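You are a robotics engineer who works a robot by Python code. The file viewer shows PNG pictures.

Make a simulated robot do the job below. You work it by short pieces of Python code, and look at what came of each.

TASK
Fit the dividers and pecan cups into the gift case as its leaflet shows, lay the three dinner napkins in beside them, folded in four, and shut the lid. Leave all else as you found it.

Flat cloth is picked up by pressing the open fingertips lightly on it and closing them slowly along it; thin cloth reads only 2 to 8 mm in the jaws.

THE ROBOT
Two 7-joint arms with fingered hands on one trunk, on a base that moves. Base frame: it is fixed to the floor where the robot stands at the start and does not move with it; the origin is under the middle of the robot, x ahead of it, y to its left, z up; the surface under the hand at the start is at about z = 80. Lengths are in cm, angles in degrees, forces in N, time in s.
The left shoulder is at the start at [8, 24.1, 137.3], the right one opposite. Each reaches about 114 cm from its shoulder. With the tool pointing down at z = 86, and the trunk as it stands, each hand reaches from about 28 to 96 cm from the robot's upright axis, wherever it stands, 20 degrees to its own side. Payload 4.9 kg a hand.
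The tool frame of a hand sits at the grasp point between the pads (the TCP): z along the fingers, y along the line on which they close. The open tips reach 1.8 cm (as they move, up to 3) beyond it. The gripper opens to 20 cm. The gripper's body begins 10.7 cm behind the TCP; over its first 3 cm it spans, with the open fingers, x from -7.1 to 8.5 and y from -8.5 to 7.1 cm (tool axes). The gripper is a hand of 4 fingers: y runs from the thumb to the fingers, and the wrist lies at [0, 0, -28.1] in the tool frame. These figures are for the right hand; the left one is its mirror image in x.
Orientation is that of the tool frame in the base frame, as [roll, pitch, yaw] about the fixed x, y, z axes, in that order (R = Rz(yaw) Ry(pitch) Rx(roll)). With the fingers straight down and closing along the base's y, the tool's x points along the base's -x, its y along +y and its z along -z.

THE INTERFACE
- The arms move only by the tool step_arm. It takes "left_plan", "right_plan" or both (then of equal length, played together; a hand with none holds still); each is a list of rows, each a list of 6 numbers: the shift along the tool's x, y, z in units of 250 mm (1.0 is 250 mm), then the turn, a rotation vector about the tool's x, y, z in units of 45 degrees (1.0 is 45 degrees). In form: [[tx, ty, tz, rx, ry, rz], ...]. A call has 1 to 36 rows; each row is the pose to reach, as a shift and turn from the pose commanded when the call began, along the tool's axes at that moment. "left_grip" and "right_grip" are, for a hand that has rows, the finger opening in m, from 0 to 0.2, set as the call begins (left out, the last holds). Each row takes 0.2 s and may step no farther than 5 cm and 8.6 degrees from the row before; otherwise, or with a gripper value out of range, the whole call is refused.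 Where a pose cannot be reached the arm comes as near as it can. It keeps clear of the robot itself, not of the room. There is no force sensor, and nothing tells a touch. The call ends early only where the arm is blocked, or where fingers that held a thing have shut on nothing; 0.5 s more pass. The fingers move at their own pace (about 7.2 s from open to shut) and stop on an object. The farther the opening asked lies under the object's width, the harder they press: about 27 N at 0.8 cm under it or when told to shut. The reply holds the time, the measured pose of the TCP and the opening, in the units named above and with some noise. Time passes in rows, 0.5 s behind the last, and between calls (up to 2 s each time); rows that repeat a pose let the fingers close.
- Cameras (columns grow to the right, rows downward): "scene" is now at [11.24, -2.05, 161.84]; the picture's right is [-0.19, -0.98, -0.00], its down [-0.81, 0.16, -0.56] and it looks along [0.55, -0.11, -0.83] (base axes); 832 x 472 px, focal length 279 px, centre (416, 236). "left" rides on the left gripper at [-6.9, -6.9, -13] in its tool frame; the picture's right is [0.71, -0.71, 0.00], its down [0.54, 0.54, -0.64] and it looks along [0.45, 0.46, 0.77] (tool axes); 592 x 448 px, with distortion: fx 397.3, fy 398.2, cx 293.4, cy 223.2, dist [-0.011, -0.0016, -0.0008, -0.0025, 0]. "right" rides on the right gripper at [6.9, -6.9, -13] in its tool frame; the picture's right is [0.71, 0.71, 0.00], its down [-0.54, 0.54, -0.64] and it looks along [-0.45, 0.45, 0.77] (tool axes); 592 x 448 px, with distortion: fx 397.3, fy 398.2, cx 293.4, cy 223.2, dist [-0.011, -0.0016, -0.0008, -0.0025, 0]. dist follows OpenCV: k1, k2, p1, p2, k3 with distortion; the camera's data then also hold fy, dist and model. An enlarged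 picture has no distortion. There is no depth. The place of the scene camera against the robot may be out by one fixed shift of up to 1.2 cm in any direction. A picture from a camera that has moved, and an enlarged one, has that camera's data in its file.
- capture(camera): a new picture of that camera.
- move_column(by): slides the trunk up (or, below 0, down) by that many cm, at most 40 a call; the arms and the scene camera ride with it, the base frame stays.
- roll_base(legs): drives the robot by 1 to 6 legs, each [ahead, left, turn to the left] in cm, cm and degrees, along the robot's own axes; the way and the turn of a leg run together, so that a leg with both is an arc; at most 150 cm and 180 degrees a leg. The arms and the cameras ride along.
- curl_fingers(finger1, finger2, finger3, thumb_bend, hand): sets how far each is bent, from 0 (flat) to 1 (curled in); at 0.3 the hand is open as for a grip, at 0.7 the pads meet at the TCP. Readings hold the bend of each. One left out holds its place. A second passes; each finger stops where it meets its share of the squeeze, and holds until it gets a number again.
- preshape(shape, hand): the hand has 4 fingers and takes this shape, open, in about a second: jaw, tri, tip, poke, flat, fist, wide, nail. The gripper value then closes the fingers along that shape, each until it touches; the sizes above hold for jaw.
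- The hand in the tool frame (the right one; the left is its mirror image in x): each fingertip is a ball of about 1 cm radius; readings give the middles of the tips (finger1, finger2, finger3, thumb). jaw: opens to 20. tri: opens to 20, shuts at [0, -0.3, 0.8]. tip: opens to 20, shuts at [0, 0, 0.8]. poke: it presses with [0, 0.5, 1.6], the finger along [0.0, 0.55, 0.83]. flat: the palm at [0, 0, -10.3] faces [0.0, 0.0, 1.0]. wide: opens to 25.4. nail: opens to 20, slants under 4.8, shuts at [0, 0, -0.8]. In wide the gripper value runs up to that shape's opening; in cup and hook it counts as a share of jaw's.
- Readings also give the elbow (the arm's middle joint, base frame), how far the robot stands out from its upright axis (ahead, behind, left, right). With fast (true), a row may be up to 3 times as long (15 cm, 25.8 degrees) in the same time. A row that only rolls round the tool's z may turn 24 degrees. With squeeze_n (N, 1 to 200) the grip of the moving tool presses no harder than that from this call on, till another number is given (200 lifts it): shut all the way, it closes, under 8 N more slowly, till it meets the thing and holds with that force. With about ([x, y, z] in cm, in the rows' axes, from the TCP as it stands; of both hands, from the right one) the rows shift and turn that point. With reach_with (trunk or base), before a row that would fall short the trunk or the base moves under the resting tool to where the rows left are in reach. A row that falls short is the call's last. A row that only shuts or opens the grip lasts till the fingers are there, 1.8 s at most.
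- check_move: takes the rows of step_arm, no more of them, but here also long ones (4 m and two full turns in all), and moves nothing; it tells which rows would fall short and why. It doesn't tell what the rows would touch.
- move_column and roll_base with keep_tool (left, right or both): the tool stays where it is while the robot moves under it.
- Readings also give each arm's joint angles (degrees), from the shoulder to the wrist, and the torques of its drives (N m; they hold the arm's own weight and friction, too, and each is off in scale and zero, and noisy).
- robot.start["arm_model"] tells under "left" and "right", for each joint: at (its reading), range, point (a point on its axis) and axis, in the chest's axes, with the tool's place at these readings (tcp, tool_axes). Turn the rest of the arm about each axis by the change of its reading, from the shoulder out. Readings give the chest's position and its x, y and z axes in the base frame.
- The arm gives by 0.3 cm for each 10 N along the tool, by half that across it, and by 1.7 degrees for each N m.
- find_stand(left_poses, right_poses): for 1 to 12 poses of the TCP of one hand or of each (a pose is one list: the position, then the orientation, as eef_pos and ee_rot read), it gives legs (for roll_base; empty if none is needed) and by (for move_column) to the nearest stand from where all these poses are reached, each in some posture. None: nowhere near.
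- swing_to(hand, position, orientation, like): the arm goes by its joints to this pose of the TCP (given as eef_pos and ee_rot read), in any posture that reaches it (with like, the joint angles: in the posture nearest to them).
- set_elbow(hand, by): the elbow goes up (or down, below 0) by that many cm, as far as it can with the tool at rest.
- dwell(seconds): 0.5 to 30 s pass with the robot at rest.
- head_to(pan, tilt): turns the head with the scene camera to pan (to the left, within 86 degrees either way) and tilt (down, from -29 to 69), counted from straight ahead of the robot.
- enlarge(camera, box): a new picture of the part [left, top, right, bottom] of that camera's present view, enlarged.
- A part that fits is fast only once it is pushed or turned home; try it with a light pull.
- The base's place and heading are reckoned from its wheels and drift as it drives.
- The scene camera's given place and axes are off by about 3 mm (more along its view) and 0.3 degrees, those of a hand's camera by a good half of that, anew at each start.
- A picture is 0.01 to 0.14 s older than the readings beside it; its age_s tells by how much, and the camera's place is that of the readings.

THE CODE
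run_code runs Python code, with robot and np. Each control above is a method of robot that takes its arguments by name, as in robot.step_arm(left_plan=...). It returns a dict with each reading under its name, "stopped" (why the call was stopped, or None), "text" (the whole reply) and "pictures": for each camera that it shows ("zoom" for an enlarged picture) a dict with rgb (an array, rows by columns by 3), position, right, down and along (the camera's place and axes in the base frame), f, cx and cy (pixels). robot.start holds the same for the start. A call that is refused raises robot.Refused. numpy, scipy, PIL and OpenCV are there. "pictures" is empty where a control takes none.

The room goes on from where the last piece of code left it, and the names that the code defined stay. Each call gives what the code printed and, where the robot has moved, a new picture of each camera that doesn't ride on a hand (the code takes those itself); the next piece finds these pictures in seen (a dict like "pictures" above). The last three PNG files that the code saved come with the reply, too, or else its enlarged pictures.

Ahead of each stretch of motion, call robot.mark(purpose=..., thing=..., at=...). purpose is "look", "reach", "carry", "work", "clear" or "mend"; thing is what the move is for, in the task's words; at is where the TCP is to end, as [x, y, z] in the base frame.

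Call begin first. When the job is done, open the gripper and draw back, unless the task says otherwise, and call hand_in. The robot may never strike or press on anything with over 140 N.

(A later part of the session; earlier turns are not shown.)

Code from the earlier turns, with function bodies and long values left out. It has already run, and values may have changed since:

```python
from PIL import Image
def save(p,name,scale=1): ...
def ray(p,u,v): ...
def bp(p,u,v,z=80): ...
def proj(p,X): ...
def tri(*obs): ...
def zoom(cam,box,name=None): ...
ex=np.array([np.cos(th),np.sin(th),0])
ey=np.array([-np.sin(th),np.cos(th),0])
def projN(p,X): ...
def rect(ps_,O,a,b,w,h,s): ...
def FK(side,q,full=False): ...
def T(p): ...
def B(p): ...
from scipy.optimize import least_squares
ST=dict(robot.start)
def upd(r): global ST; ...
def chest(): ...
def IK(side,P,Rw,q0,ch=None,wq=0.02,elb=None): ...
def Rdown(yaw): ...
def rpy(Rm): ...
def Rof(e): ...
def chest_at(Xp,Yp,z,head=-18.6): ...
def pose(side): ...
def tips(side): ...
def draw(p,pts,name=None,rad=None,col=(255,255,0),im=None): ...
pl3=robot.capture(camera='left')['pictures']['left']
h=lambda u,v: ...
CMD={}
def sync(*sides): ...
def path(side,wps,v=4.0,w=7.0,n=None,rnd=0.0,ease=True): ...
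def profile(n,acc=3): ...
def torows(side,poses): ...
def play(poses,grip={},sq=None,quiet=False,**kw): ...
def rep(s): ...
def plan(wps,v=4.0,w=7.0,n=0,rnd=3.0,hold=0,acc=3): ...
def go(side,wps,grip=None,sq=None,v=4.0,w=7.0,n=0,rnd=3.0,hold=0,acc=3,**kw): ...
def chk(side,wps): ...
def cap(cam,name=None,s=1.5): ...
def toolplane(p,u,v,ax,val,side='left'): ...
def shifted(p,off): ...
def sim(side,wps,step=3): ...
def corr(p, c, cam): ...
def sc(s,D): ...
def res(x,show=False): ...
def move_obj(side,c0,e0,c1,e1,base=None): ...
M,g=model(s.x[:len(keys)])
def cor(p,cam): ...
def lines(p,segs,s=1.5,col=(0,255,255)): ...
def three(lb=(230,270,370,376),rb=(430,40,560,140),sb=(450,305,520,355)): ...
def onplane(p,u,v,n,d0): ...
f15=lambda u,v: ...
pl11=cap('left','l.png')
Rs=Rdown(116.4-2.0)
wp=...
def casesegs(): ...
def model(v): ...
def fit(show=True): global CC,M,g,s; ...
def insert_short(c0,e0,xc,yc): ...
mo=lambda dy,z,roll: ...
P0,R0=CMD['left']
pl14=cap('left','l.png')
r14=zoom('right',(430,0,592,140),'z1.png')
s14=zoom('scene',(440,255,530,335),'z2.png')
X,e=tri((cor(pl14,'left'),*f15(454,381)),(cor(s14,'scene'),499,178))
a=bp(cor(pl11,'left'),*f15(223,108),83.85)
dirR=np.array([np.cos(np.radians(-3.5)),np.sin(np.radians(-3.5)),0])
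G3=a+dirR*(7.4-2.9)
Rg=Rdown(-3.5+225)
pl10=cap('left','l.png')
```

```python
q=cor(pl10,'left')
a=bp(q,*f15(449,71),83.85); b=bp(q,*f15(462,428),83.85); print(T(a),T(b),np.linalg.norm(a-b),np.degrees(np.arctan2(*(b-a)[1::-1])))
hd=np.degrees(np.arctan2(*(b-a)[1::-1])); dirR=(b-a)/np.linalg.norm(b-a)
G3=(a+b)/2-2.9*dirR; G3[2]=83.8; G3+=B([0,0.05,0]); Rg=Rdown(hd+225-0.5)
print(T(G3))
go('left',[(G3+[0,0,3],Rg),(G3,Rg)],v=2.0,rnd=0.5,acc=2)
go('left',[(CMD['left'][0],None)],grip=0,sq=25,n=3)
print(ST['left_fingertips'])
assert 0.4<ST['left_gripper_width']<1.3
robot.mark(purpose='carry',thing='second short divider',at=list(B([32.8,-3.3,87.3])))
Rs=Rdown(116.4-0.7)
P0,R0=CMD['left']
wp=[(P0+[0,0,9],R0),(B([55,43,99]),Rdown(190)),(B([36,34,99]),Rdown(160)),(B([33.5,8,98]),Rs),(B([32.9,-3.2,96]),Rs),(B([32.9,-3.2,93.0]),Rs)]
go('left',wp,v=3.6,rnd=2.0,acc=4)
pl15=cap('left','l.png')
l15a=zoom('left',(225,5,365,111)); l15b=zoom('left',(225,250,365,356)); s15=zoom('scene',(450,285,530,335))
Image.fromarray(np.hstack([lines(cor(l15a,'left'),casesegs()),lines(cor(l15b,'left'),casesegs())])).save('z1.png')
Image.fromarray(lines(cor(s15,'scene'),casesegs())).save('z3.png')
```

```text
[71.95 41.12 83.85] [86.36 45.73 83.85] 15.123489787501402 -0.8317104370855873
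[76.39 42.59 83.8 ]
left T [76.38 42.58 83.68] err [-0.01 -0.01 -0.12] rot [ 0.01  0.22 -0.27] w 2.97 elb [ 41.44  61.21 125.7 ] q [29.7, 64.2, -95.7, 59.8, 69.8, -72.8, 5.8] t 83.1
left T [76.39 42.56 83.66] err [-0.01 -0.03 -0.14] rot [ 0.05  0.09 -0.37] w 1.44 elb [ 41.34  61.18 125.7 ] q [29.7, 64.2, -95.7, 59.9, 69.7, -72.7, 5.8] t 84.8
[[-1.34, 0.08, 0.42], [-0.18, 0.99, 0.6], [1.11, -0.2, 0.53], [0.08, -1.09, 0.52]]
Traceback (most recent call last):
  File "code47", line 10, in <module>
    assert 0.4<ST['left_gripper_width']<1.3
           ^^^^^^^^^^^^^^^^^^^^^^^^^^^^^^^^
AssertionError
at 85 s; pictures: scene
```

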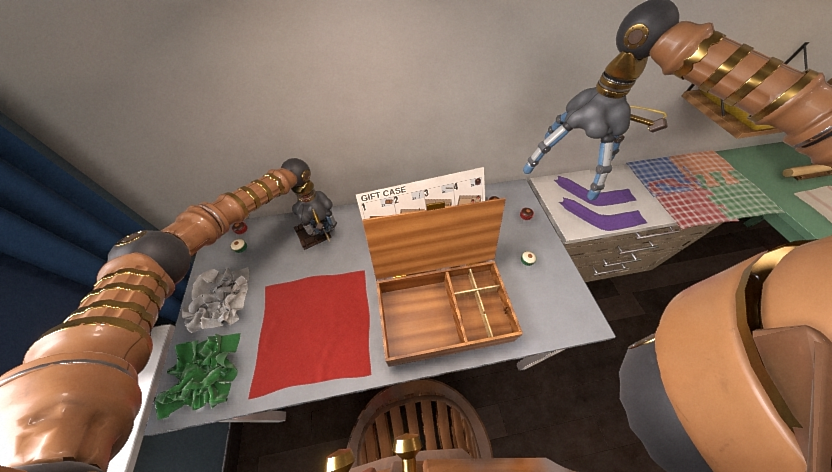

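```python
pl11=cap('left','l.png'); z=zoom('scene',(285,195,350,255),'z1.png')
```

```text
at 85 s; pictures: l.png, z1.png
```

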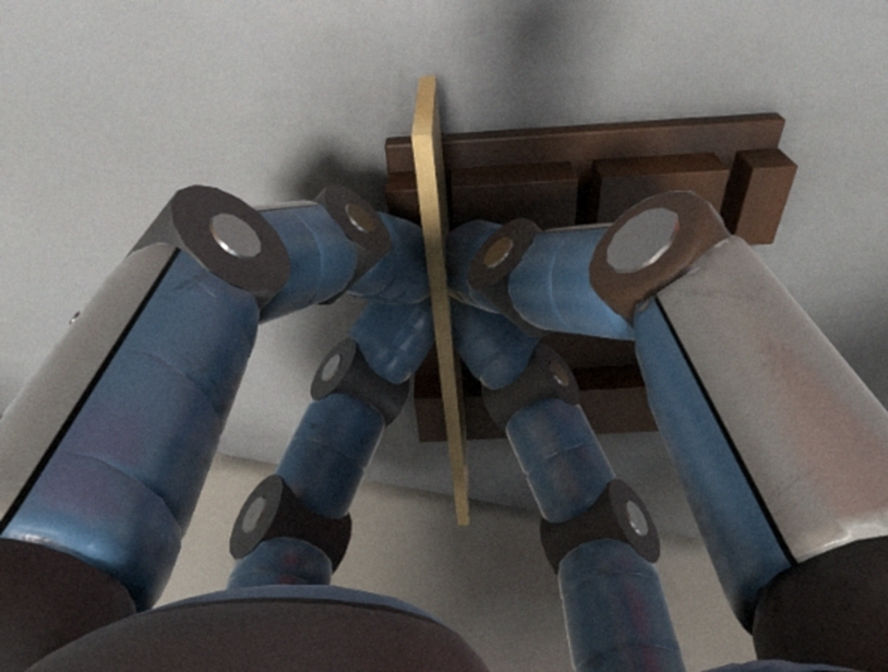

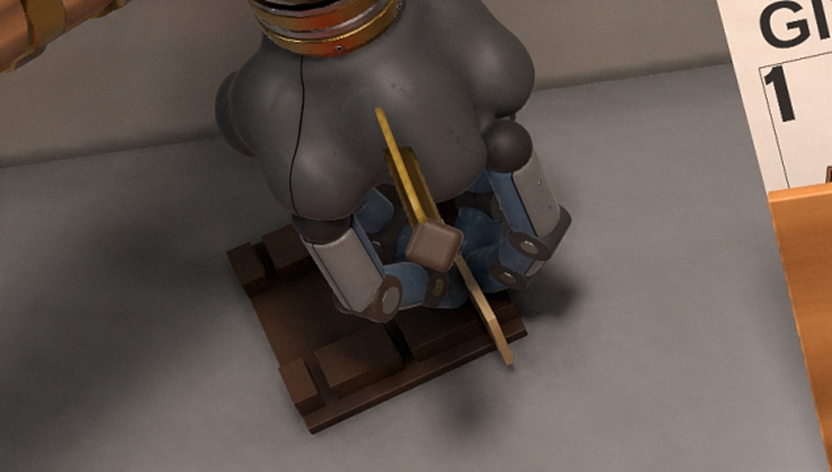

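```python
robot.mark(purpose='carry',thing='second short divider',at=list(B([32.8,-3.3,87.3])))
P0,R0=CMD['left']
go('left',[(P0+[0,0,5],R0)],v=1.5,acc=2)
pl11=cap('left','l.png'); print(ST['left_fingertips'])
```

```text
left T [76.43 42.54 88.66] err [ 0.04 -0.05 -0.14] rot [ 0.05  0.09 -0.37] w 1.35 elb [ 41.59  63.27 127.9 ] q [32.0, 67.3, -95.0, 65.9, 70.8, -76.5, 8.4] t 86.5
[[-1.28, 0.16, 0.41], [-0.23, 1.1, 0.62], [1.1, -0.11, 0.48], [0.0, -0.98, 0.48]]
at 86 s; pictures: scene, l.png
```

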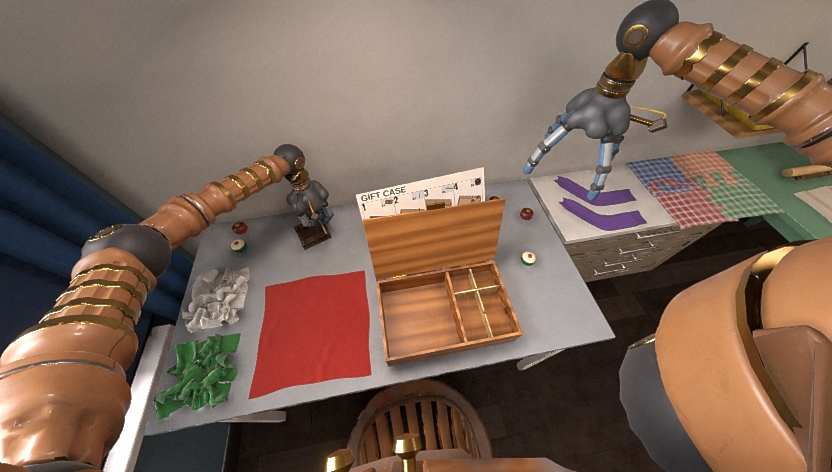

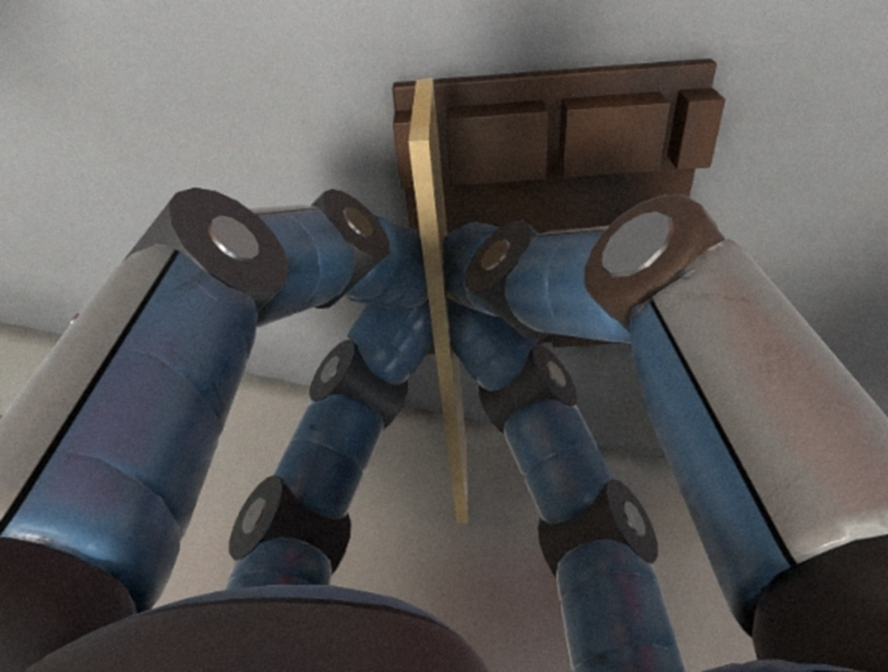

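```python
q=cor(pl11,'left'); P,Rm=pose('left')
a=bp(q,*f15(419,140),P[2]+0.2); b=bp(q,*f15(462,522),P[2]+0.2)
hd=np.degrees(np.arctan2(*(b-a)[1::-1])); print(T(a),T(b),np.linalg.norm(b-a),hd)
cdiv=T((a+b)/2); ediv=[0,0,hd+18.6+90]
Pn,Rs=move_obj('left',cdiv,ediv,[g['cx']-g['L']/6+0.05,g['cy']-0.05,93.3],[0,0,0]); print(T(Pn))
P0,R0=CMD['left']
wp=[(P0+[0,0,4],R0),(B([55,43,99]),Rdown(190)),(B([36,34,99]),Rdown(160)),(B([33.5,8,98]),Rs),(Pn+[0,0,3],Rs),(Pn,Rs)]
go('left',wp,v=3.6,rnd=2.0,acc=4)
pl15=cap('left','l.png')
l15a=zoom('left',(225,15,365,121)); l15b=zoom('left',(235,250,375,356)); s15=zoom('scene',(450,285,530,335))
Image.fromarray(np.hstack([lines(cor(l15a,'left'),casesegs()),lines(cor(l15b,'left'),casesegs())])).save('z1.png')
Image.fromarray(lines(cor(s15,'scene'),casesegs())).save('z3.png')
```

```text
[72.27 40.7  88.86] [85.97 46.22 88.86] 14.770643021886613 3.34806864934378
[33.03 -3.37 93.24]
left T [32.96 -3.33 93.12] err [-0.06  0.05 -0.12] rot [ 0.06 -0.08 -0.12] w 1.32 elb [ 45.02  36.15 127.4 ] q [-6.8, 67.3, -102.2, 103.1, 64.8, -84.1, -26.8] t 93.0
at 93 s; pictures: scene, l.png, z1.png, z3.png
```

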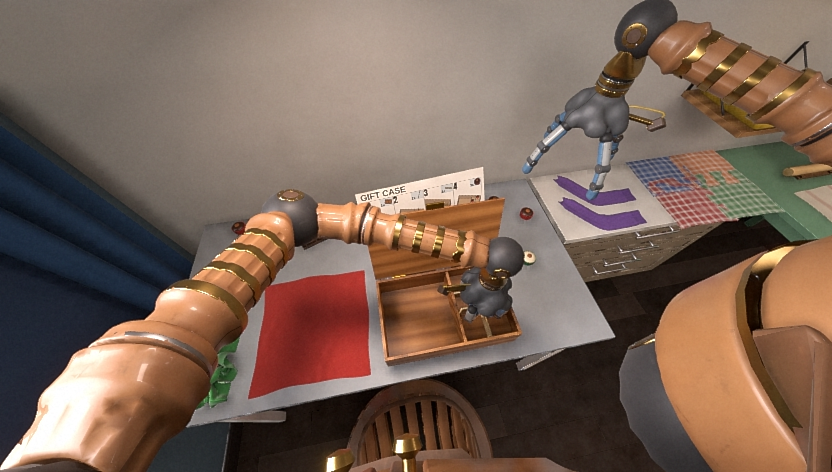

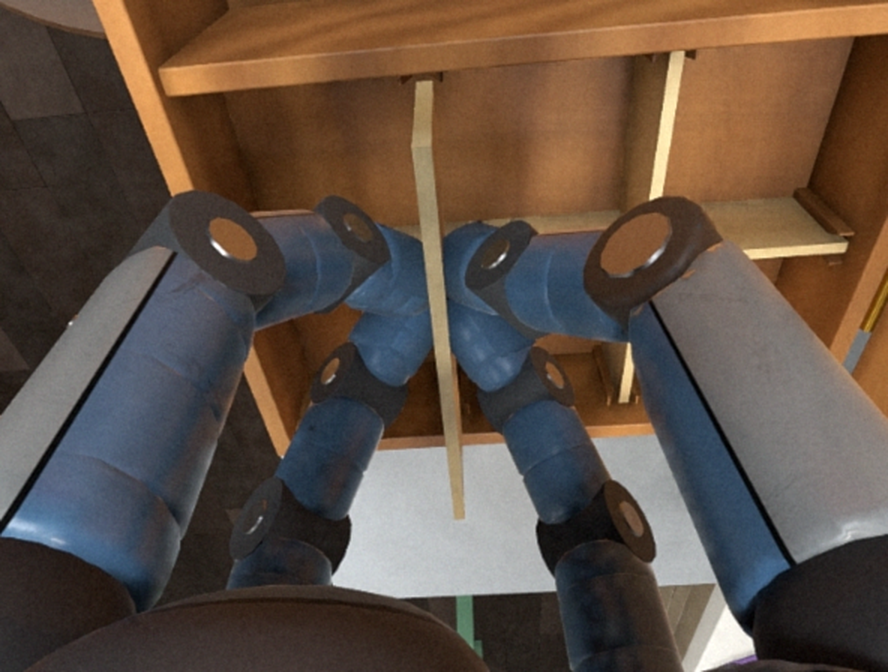

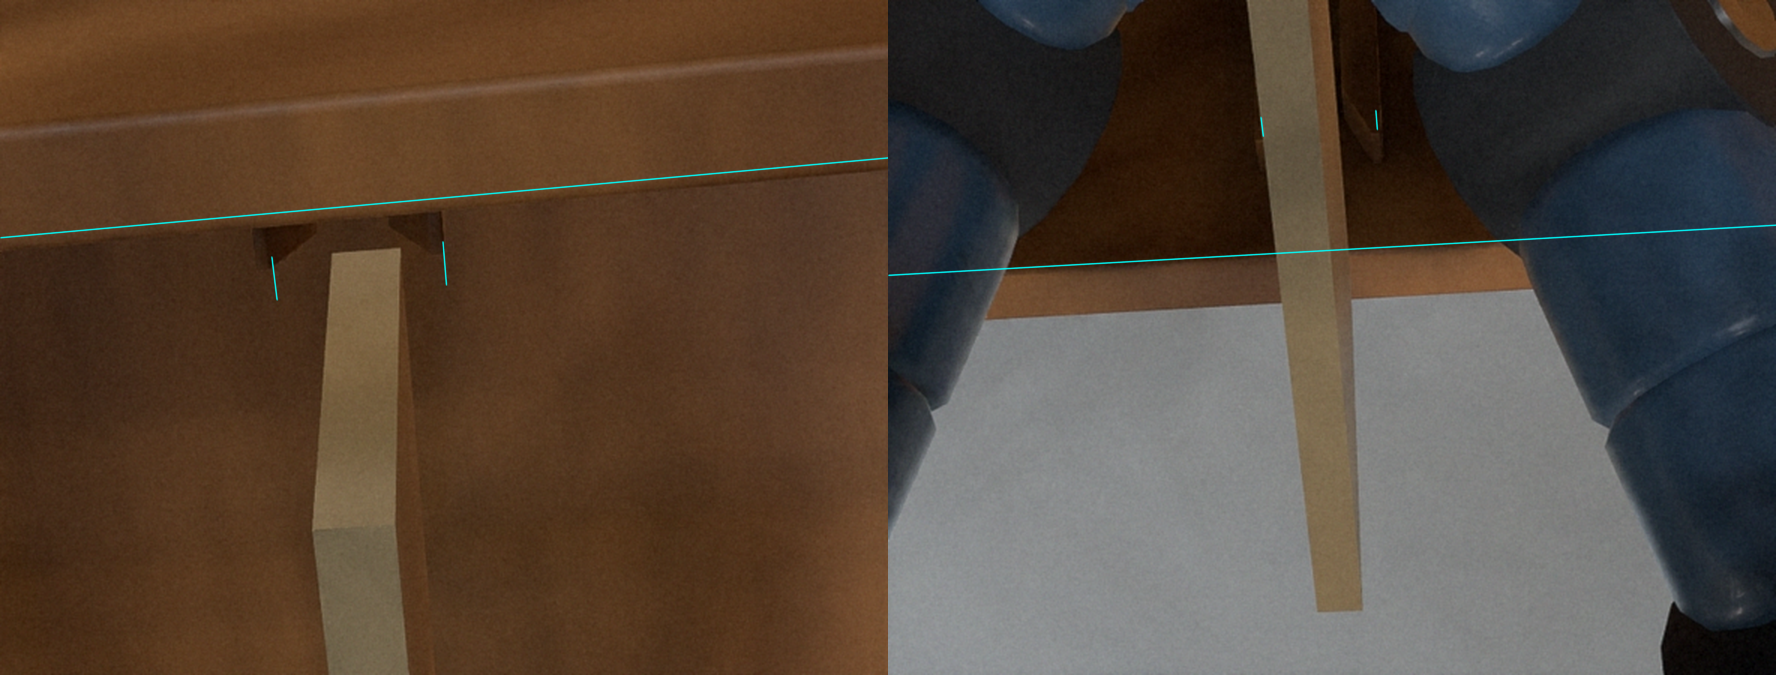

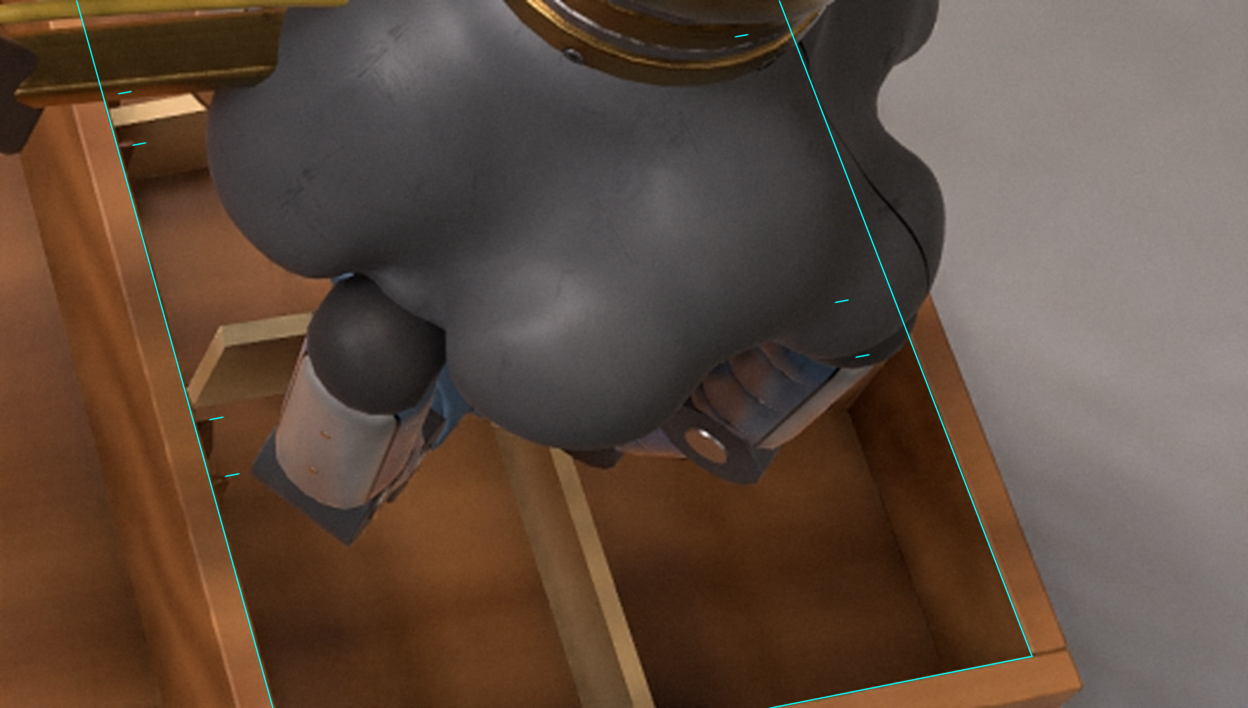

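```python
def fit_short(obs):
    def pts(x):
        Rd=Rof(x[3:6]); out={}
        for n1,y in (('L',1),('R',-1)):
            for n2,z in (('t',0),('b',-x[7])):
                for n3,xx in (('+',1),('-',-1)): out['s'+n1+n2+n3]=B(Rd@np.array([xx*0.2,y*x[6]/2,z])+x[:3])
        return out
    def f(x):
        P_=pts(x); o=[(x[6]-14.88)/0.05,(x[7]-3.5)/0.05]
        for p,cam,D in obs:
            q=cor(p,cam)
            for k,uv in D.items(): o+=list((proj(q,P_[k])-uv)*((P_[k]-q['position'])@q['along'])/q['f']/(0.03 if cam=='left' else 0.08))
        return np.array(o)
    s_=least_squares(f,[33,-6,93,0,0,0,14.9,3.5]); return s_.x,s_.fun,pts(s_.x)
x,fn,P_=fit_short([(l15a,'left',sc(1.5,{'sLt-':(313,530),'sLt+':(395,525),'sLb-':(332,253),'sLb+':(400,248)})),
(l15b,'left',sc(1.5,{'sRt-':(1317-888,611),'sRt+':(1362-888,610)})),
(s15,'scene',sc(1.5,{'sLt+':(218,325),'sLt-':(224,344),'sLb+':(187,388),'sLb-':(193,405)}))])
print(x,fn); print({k:T(v) for k,v in P_.items()})
print(T(bp(cor(l15a,'left'),*f15(360,219),g['zp'])),T(bp(cor(l15a,'left'),*f15(262,266),g['zg'])),T(bp(cor(l15a,'left'),*f15(440,252),g['zg'])))
print(T(bp(cor(l15b,'left'),*f15(1258-888,140),g['zg'])),T(bp(cor(l15b,'left'),*f15(1379-888,135),g['zg'])))
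```

```text
[32.9  -5.82 93.75  3.43 -0.11 -0.53 14.89  3.52] [ 0.1   0.49 -0.1  -0.29 -0.13 -0.44 -0.12  0.26 -0.19  0.21  0.02  0.07
 -0.03 -0.18  0.46 -0.41  0.3  -0.26  0.05 -0.74 -0.18 -0.21]
{'sLt+': array([33.17,  1.61, 94.19]), 'sLt-': array([32.77,  1.61, 94.19]), 'sLb+': array([33.18,  1.82, 90.67]), 'sLb-': array([32.78,  1.82, 90.67]), 'sRt+': array([ 33.04, -13.25,  93.3 ]), 'sRt-': array([ 32.64, -13.24,  93.3 ]), 'sRb+': array([ 33.04, -13.04,  89.78]), 'sRb-': array([ 32.64, -13.03,  89.78])}
[32.84  1.28 88.15] [32.07  0.83 87.48] [33.35  0.81 87.48]
[ 32.1  -13.32  87.48] [ 33.4  -13.35  87.48]
at 93 s; pictures: none, as the robot has not moved
```

```python
piv=T((P_['sLb+']+P_['sLb-'])/2); e0=list(x[3:6])
w1=move_obj('left',piv,e0,[32.73,1.6,88.55],[2.5,0,0])
w2=move_obj('left',piv,e0,[32.73,0.88,88.45],[2.5,0,0])
go('left',[w1,w2],v=0.5,w=3.0,rnd=0,acc=1)
print(ST['left_fingertips'])
pl15=cap('left','l.png')
l15a=zoom('left',(225,15,365,121)); l15b=zoom('left',(235,250,375,356)); s15=zoom('scene',(450,285,530,335))
Image.fromarray(np.hstack([lines(cor(l15a,'left'),casesegs()),lines(cor(l15b,'left'),casesegs())])).save('z1.png')
Image.fromarray(lines(cor(s15,'scene'),casesegs())).save('z3.png')
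```

```text
left T [32.7  -3.96 90.92] err [-0.13  0.32 -0.18] rot [ 0.45  0.14 -0.15] w 1.29 elb [ 44.36  35.61 126.4 ] q [-7.7, 66.0, -103.3, 100.8, 63.5, -81.9, -27.0] t 94.9
[[-1.04, 0.32, 0.22], [-0.18, 1.15, 0.58], [1.27, 0.04, 0.49], [0.03, -1.02, 0.58]]
at 95 s; pictures: scene, l.png, z1.png, z3.png
```

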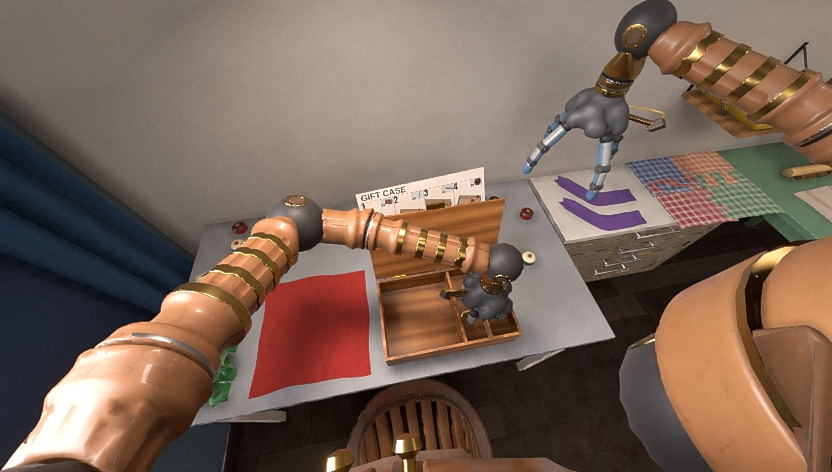

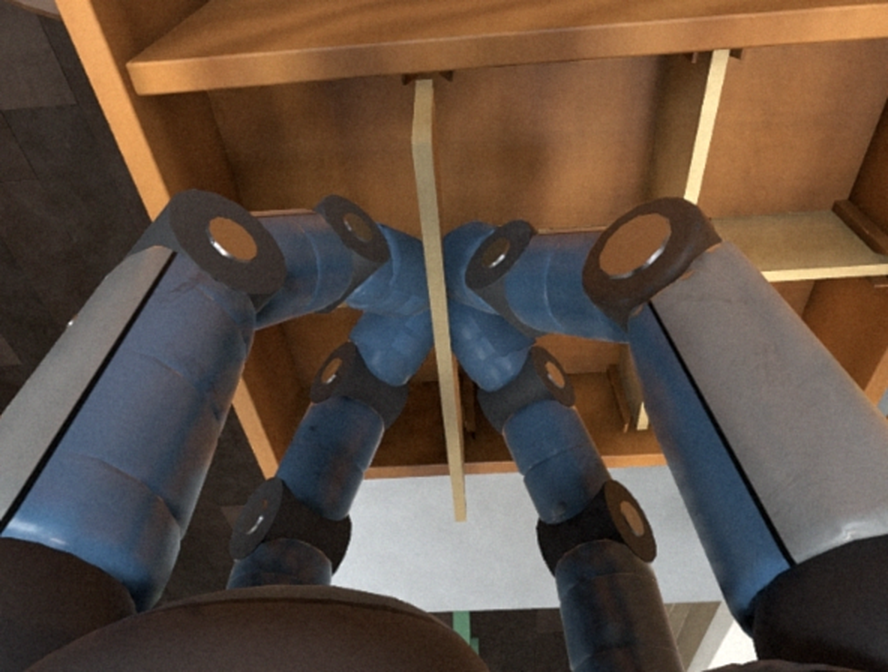

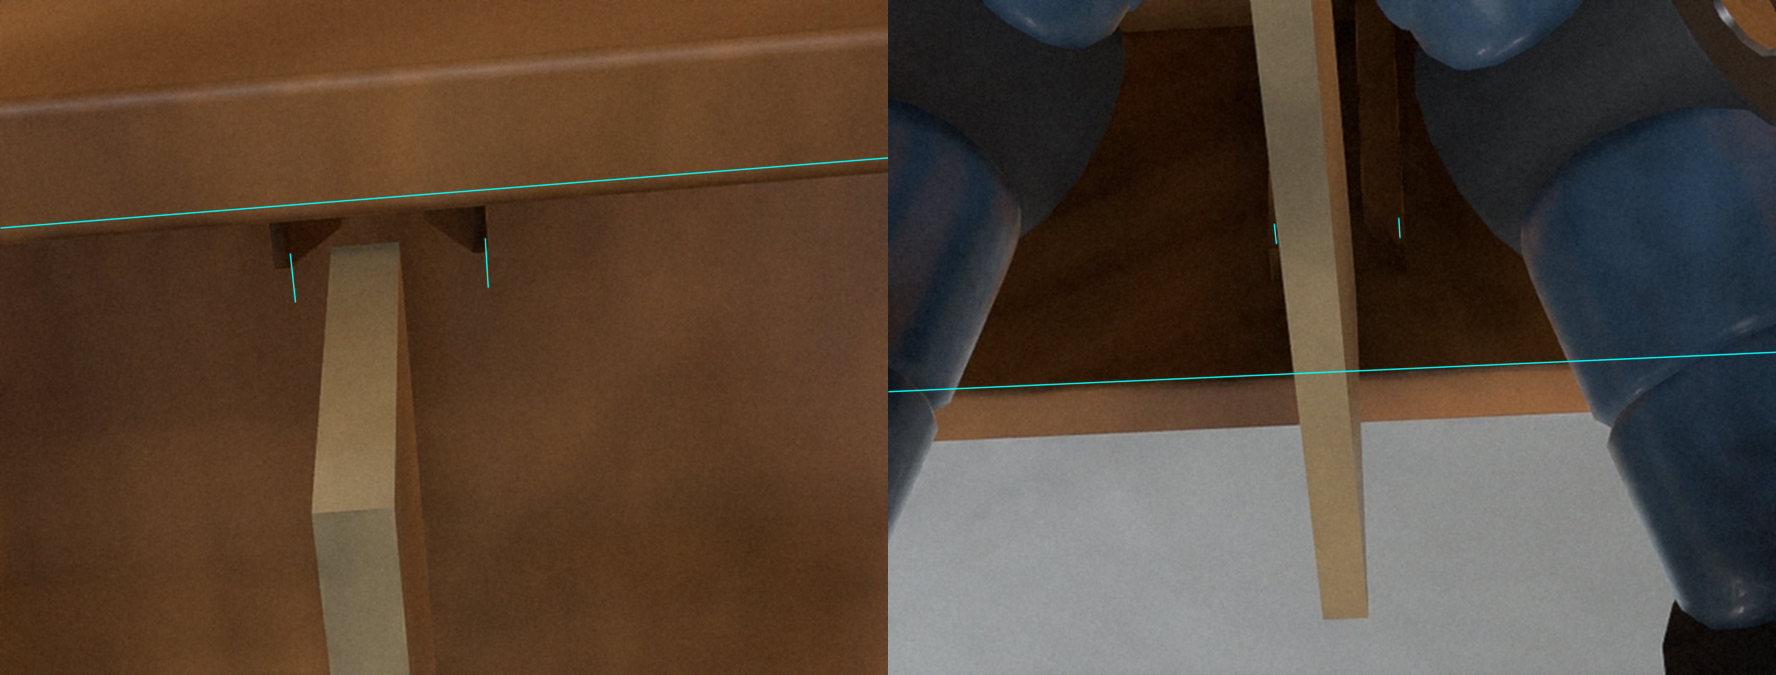

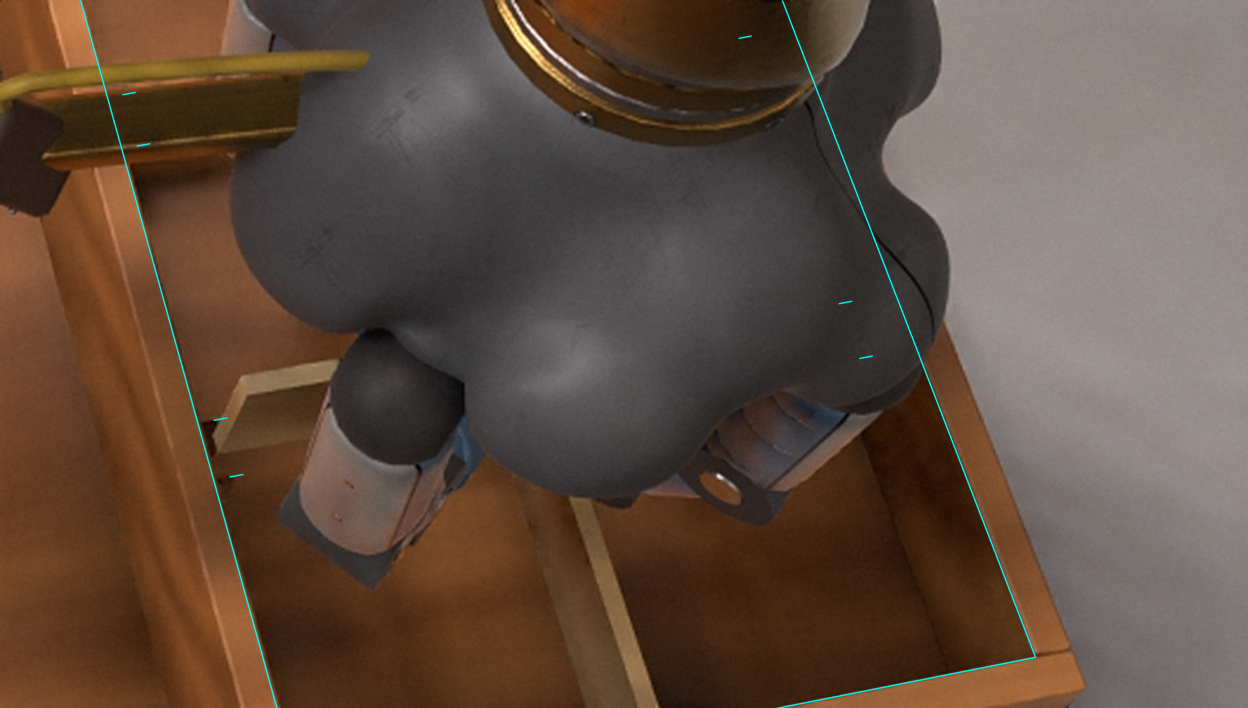

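```python
base=CMD['left']; c0=[32.73,-6.25,91.6]
mo=lambda dy,z,roll: move_obj('left',c0,[2.2,0,0],[c0[0]+0.1,c0[1]+dy,z],[roll,0,0],base)
go('left',[mo(0.08,91.0,0.8),mo(0.3,90.0,0),mo(0.42,88.4,0)],v=0.55,w=2.5,rnd=0,acc=1)
pl15=cap('left','l.png'); s15=zoom('scene',(450,285,530,335),'z1.png')
```

```text
left T [32.78 -3.8  87.76] err [-0.15  0.07 -0.06] rot [-0.06 -0.09 -0.19] w 1.26 elb [ 43.66  37.06 124.4 ] q [-5.7, 63.4, -105.6, 100.2, 59.3, -78.0, -27.8] t 97.0
at 97 s; pictures: scene, l.png, z1.png
```

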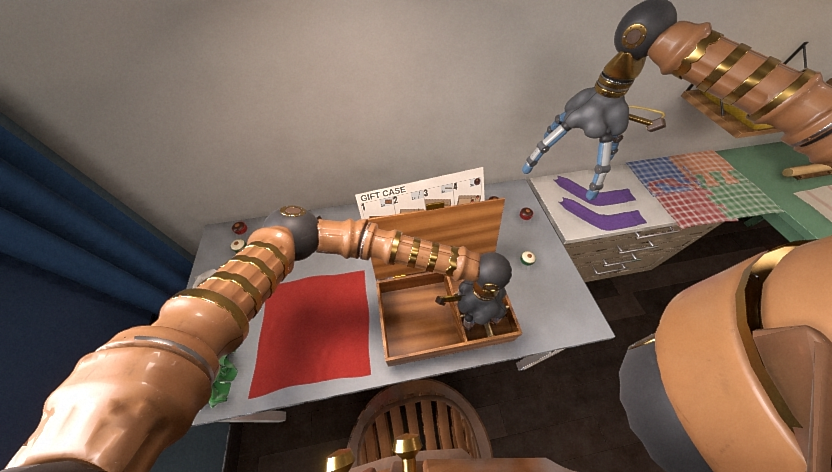

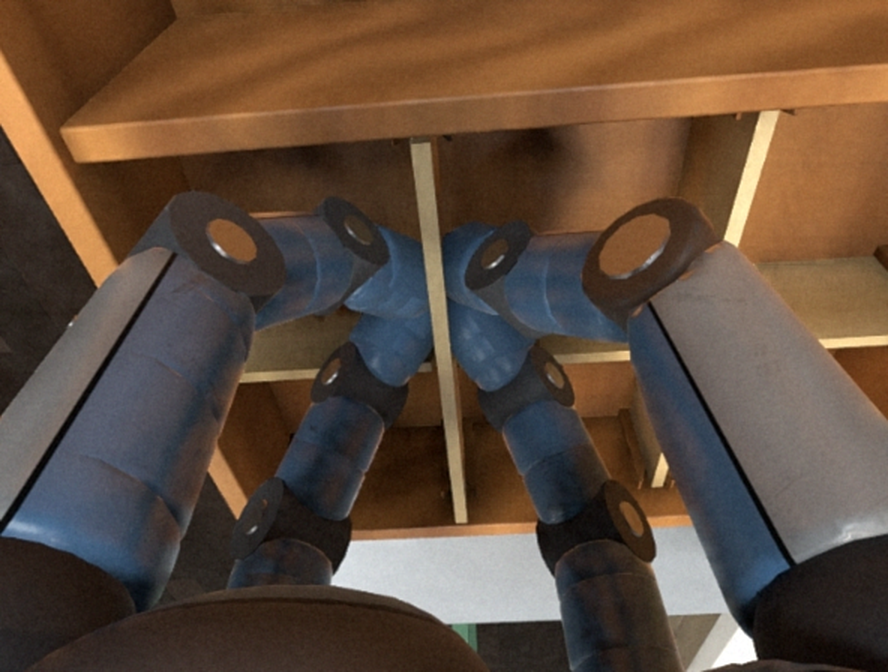

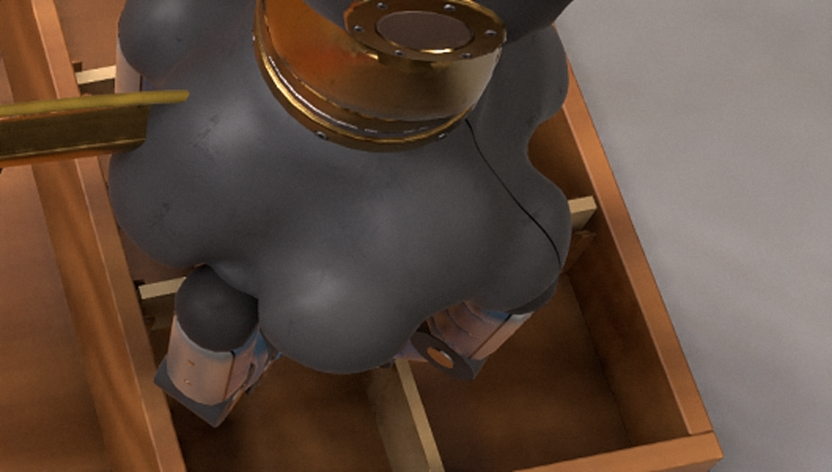

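```python
robot.mark(purpose='work',thing='second short divider',at=list(B([32.8,-3.8,86.9])))
P0,R0=CMD['left']
go('left',[(P0+B([0,0.05,-1.0]),R0)],v=0.5,rnd=0,acc=1)
robot.mark(purpose='clear',thing='second short divider',at=list(B([33,3,97])))
P0,R0=CMD['left']
go('left',[(P0+B([0,0.5,0.5]),R0)],grip=2.2,n=3,acc=1)
go('left',[(P0+B([0,1,5]),R0),(P0+B([0.5,8,11]),R0)],grip=6.5,v=3,acc=2)
pl16=cap('left','l.png'); s16=zoom('scene',(440,255,530,345),'z1.png')
```

```text
left T [32.81 -3.78 87.32] err [-0.12  0.04  0.5 ] rot [-0.65 -0.48  0.01] w 1.41 elb [ 43.56  37.35 124.1 ] q [-5.4, 62.9, -105.9, 100.2, 58.2, -77.4, -27.6] t 98.3
left T [32.83 -3.34 87.28] err [-0.1  -0.02 -0.04] rot [-0.2  -0.08 -0.09] w 2.13 elb [ 43.59  37.57 124.1 ] q [-4.9, 63.0, -106.1, 100.5, 58.6, -77.7, -27.9] t 99.3
left T [33.39  4.21 97.68] err [-0.04  0.04 -0.14] rot [ 0.02 -0.03 -0.19] w 6.57 elb [ 46.64  45.13 129.3 ] q [5.7, 70.0, -104.0, 117.9, 64.4, -84.7, -24.7] t 101.2
at 101 s; pictures: scene, l.png, z1.png
```

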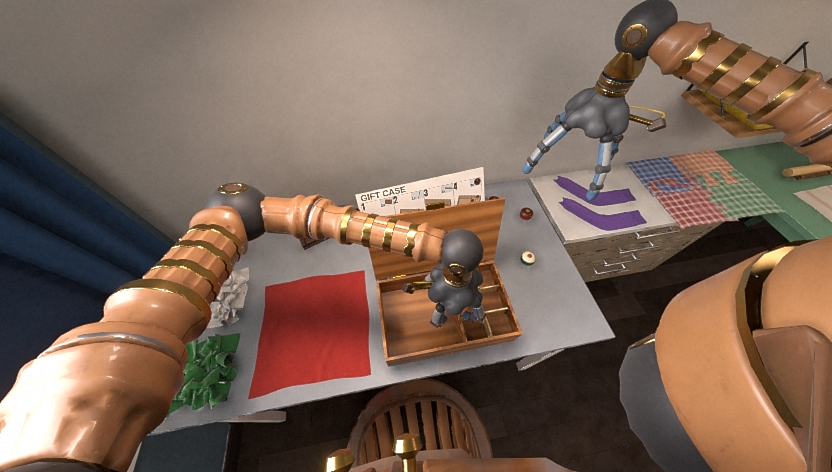

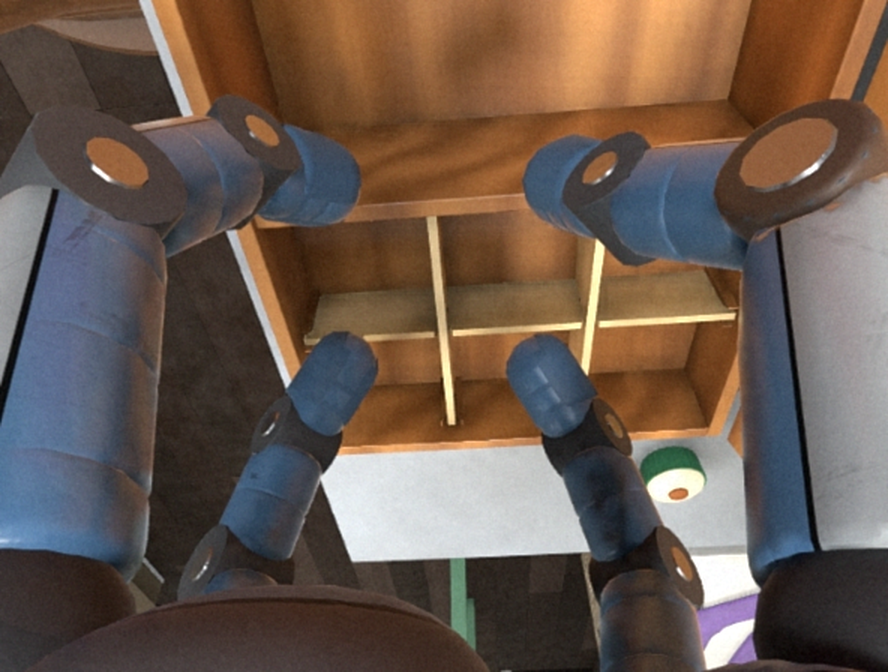

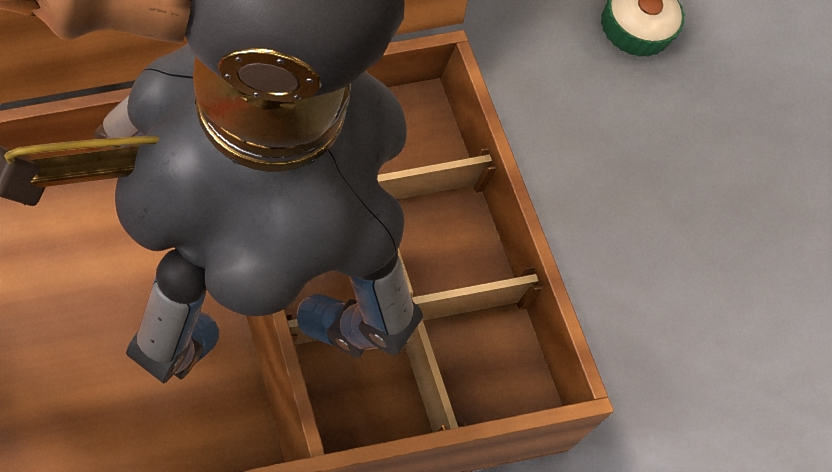

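```python
la=zoom('left',(410,280,490,350)); ra=zoom('right',(130,0,290,245)); sa=zoom('scene',(480,195,550,275)); sb=zoom('scene',(215,210,265,262))
Image.fromarray(np.hstack([la['rgb'],ra['rgb']])).resize((1776,675),Image.LANCZOS).save('z1.png'); save(sa,'z2.png',1.5); save(sb,'z3.png',1.5)
print(la['f'],ra['f'],sa['f'],sb['f'])
```

```text
2531.0 730.5 1644.7 2530.3
at 101 s; pictures: z1.png, z2.png, z3.png
```

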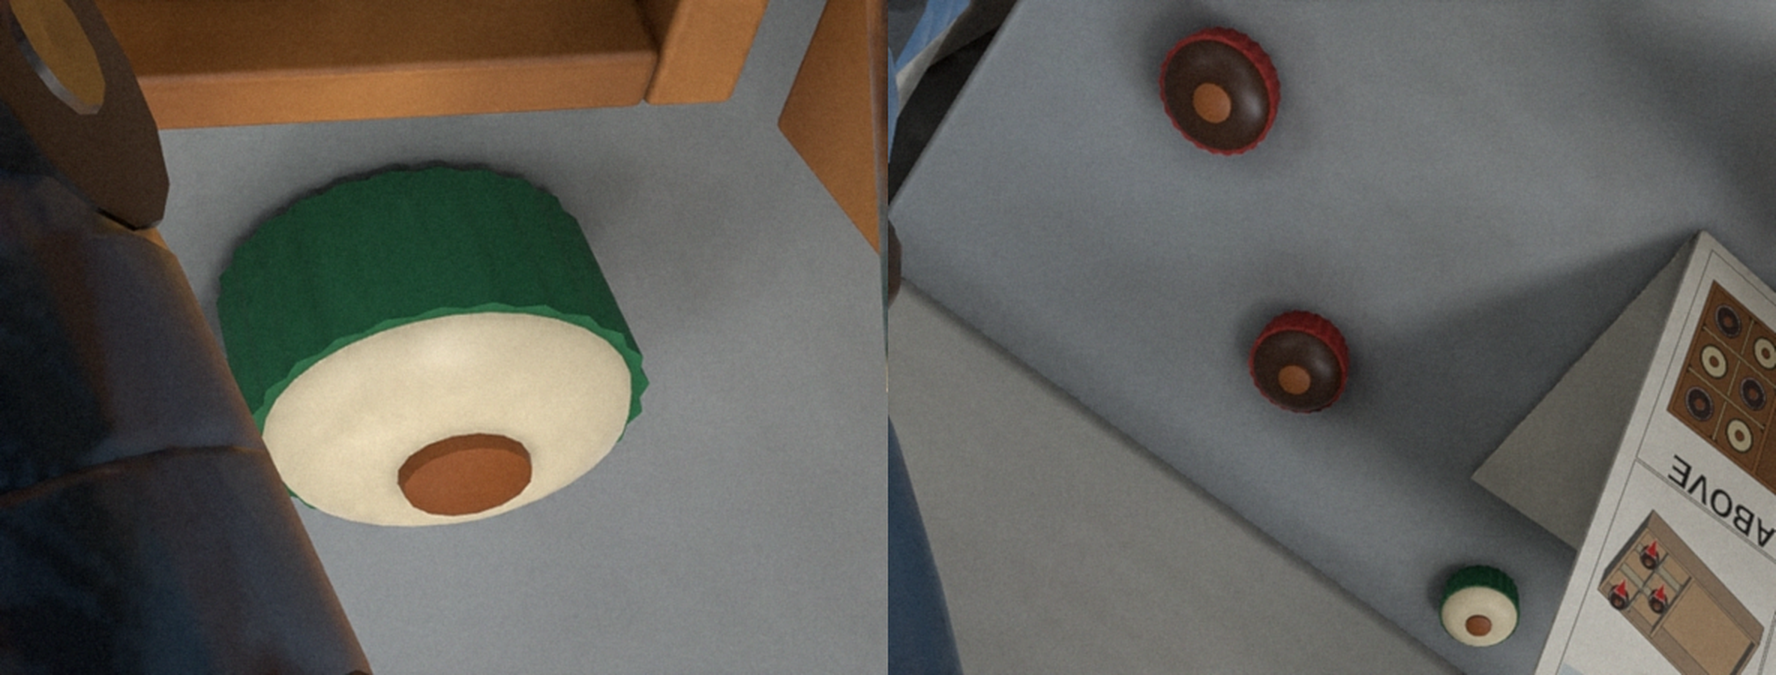

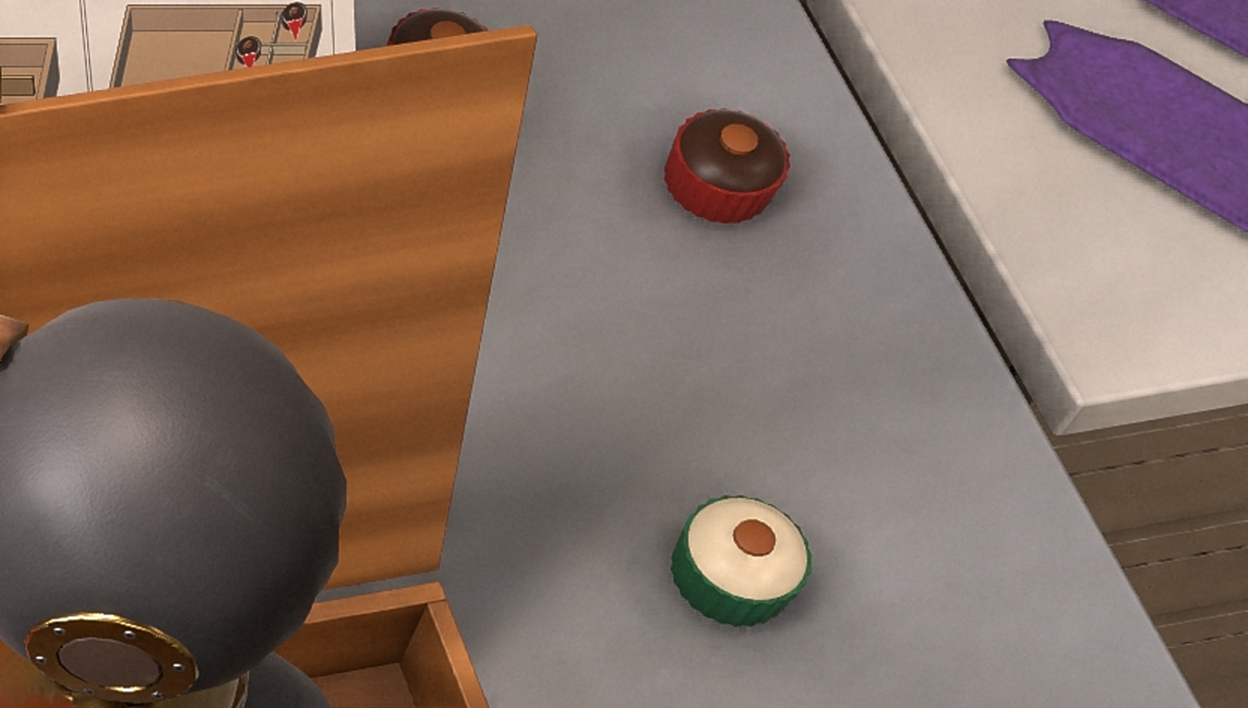

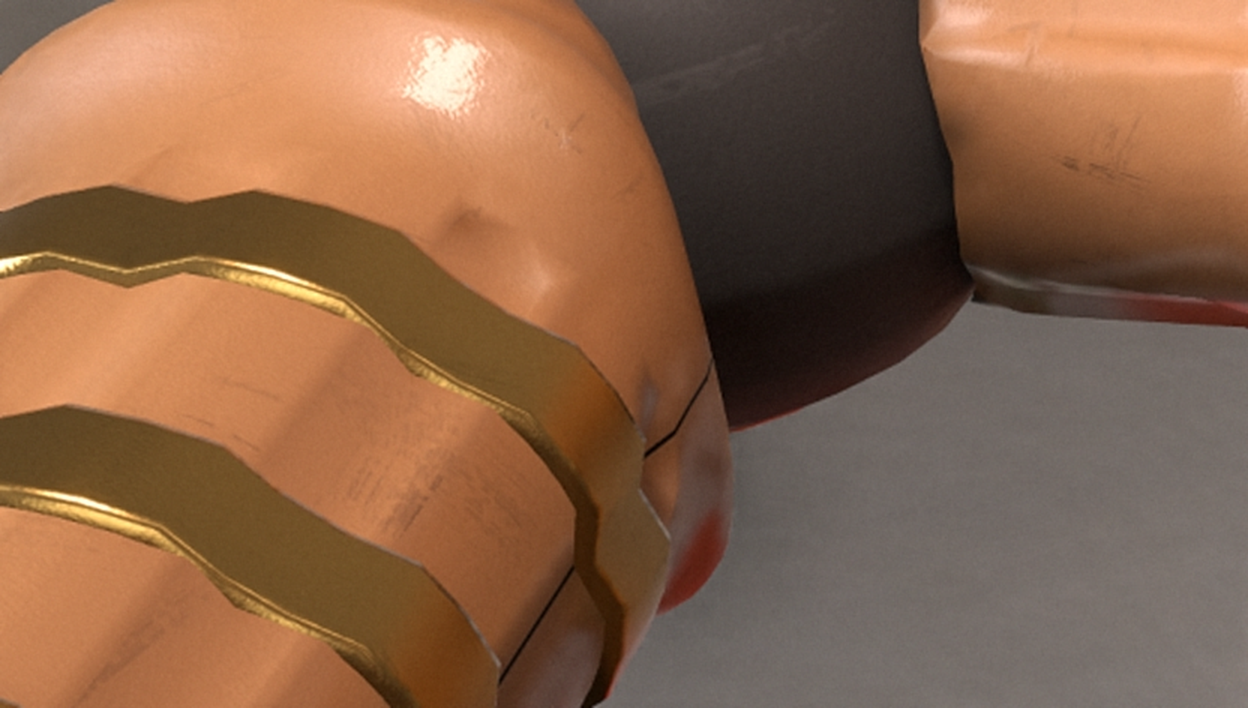

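```python
W1,e=tri((cor(la,'left'),*f15(466,481)),(cor(sa,'scene'),*f15(756,537))); print('W1',T(W1),e)
D1,e=tri((cor(ra,'right'),*f15(1211-888,104)),(cor(sa,'scene'),*f15(740,138))); print('D1',T(D1),e)
D2=bp(cor(ra,'right'),*f15(1294-888,381),D1[2]); W2=bp(cor(ra,'right'),*f15(1478-888,626),W1[2]); print('D2',T(D2),'W2',T(W2))
D3=bp(cor(pl3,'left'),*f15(619,323),D1[2]); W3=bp(cor(pl3,'left'),*f15(651,253),W1[2]); print('D3',T(D3),'W3',T(W3))
def ring(c,r,z,n=40):
    a=np.linspace(0,2*np.pi,n+1); P=np.array([c[0]+r*np.cos(a),c[1]+r*np.sin(a),np.full(n+1,z)]).T
    return [(P[i],P[i+1]) for i in range(n)]
sg=[]
for c_ in (W1,D1,D2,W2): sg+=ring(c_,2.4,80.1)+ring(c_,2.4,82.3)
Image.fromarray(np.hstack([lines(cor(la,'left'),sg),lines(cor(ra,'right'),sg)])).save('z1.png'); Image.fromarray(lines(cor(sa,'scene'),sg)).save('z2.png')
q=cor(ra,'right'); print('leaflet foot',T(bp(q,*f15(1471-888,479),80.2)),T(bp(q,*f15(1700-888,231),80.2)),'table edge',T(bp(q,*f15(1460-888,668),80.1)),T(bp(q,*f15(905-888,278),80.1)))
```

```text
W1 [ 50.72 -29.98  83.26] [0.02, 0.02]
D1 [ 69.98 -37.43  83.69] [0.07, 0.07]
D2 [ 78.16 -26.84  83.69] W2 [83.84 -8.72 83.26]
D3 [84.14 74.78 83.69] W3 [75.62 73.84 83.26]
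leaflet foot [ 77.86 -15.07  80.2 ] [ 58.86 -17.01  80.2 ] table edge [89.57 -5.3  80.1 ] [ 89.75 -43.72  80.1 ]
at 101 s; pictures: z1.png, z2.png
```

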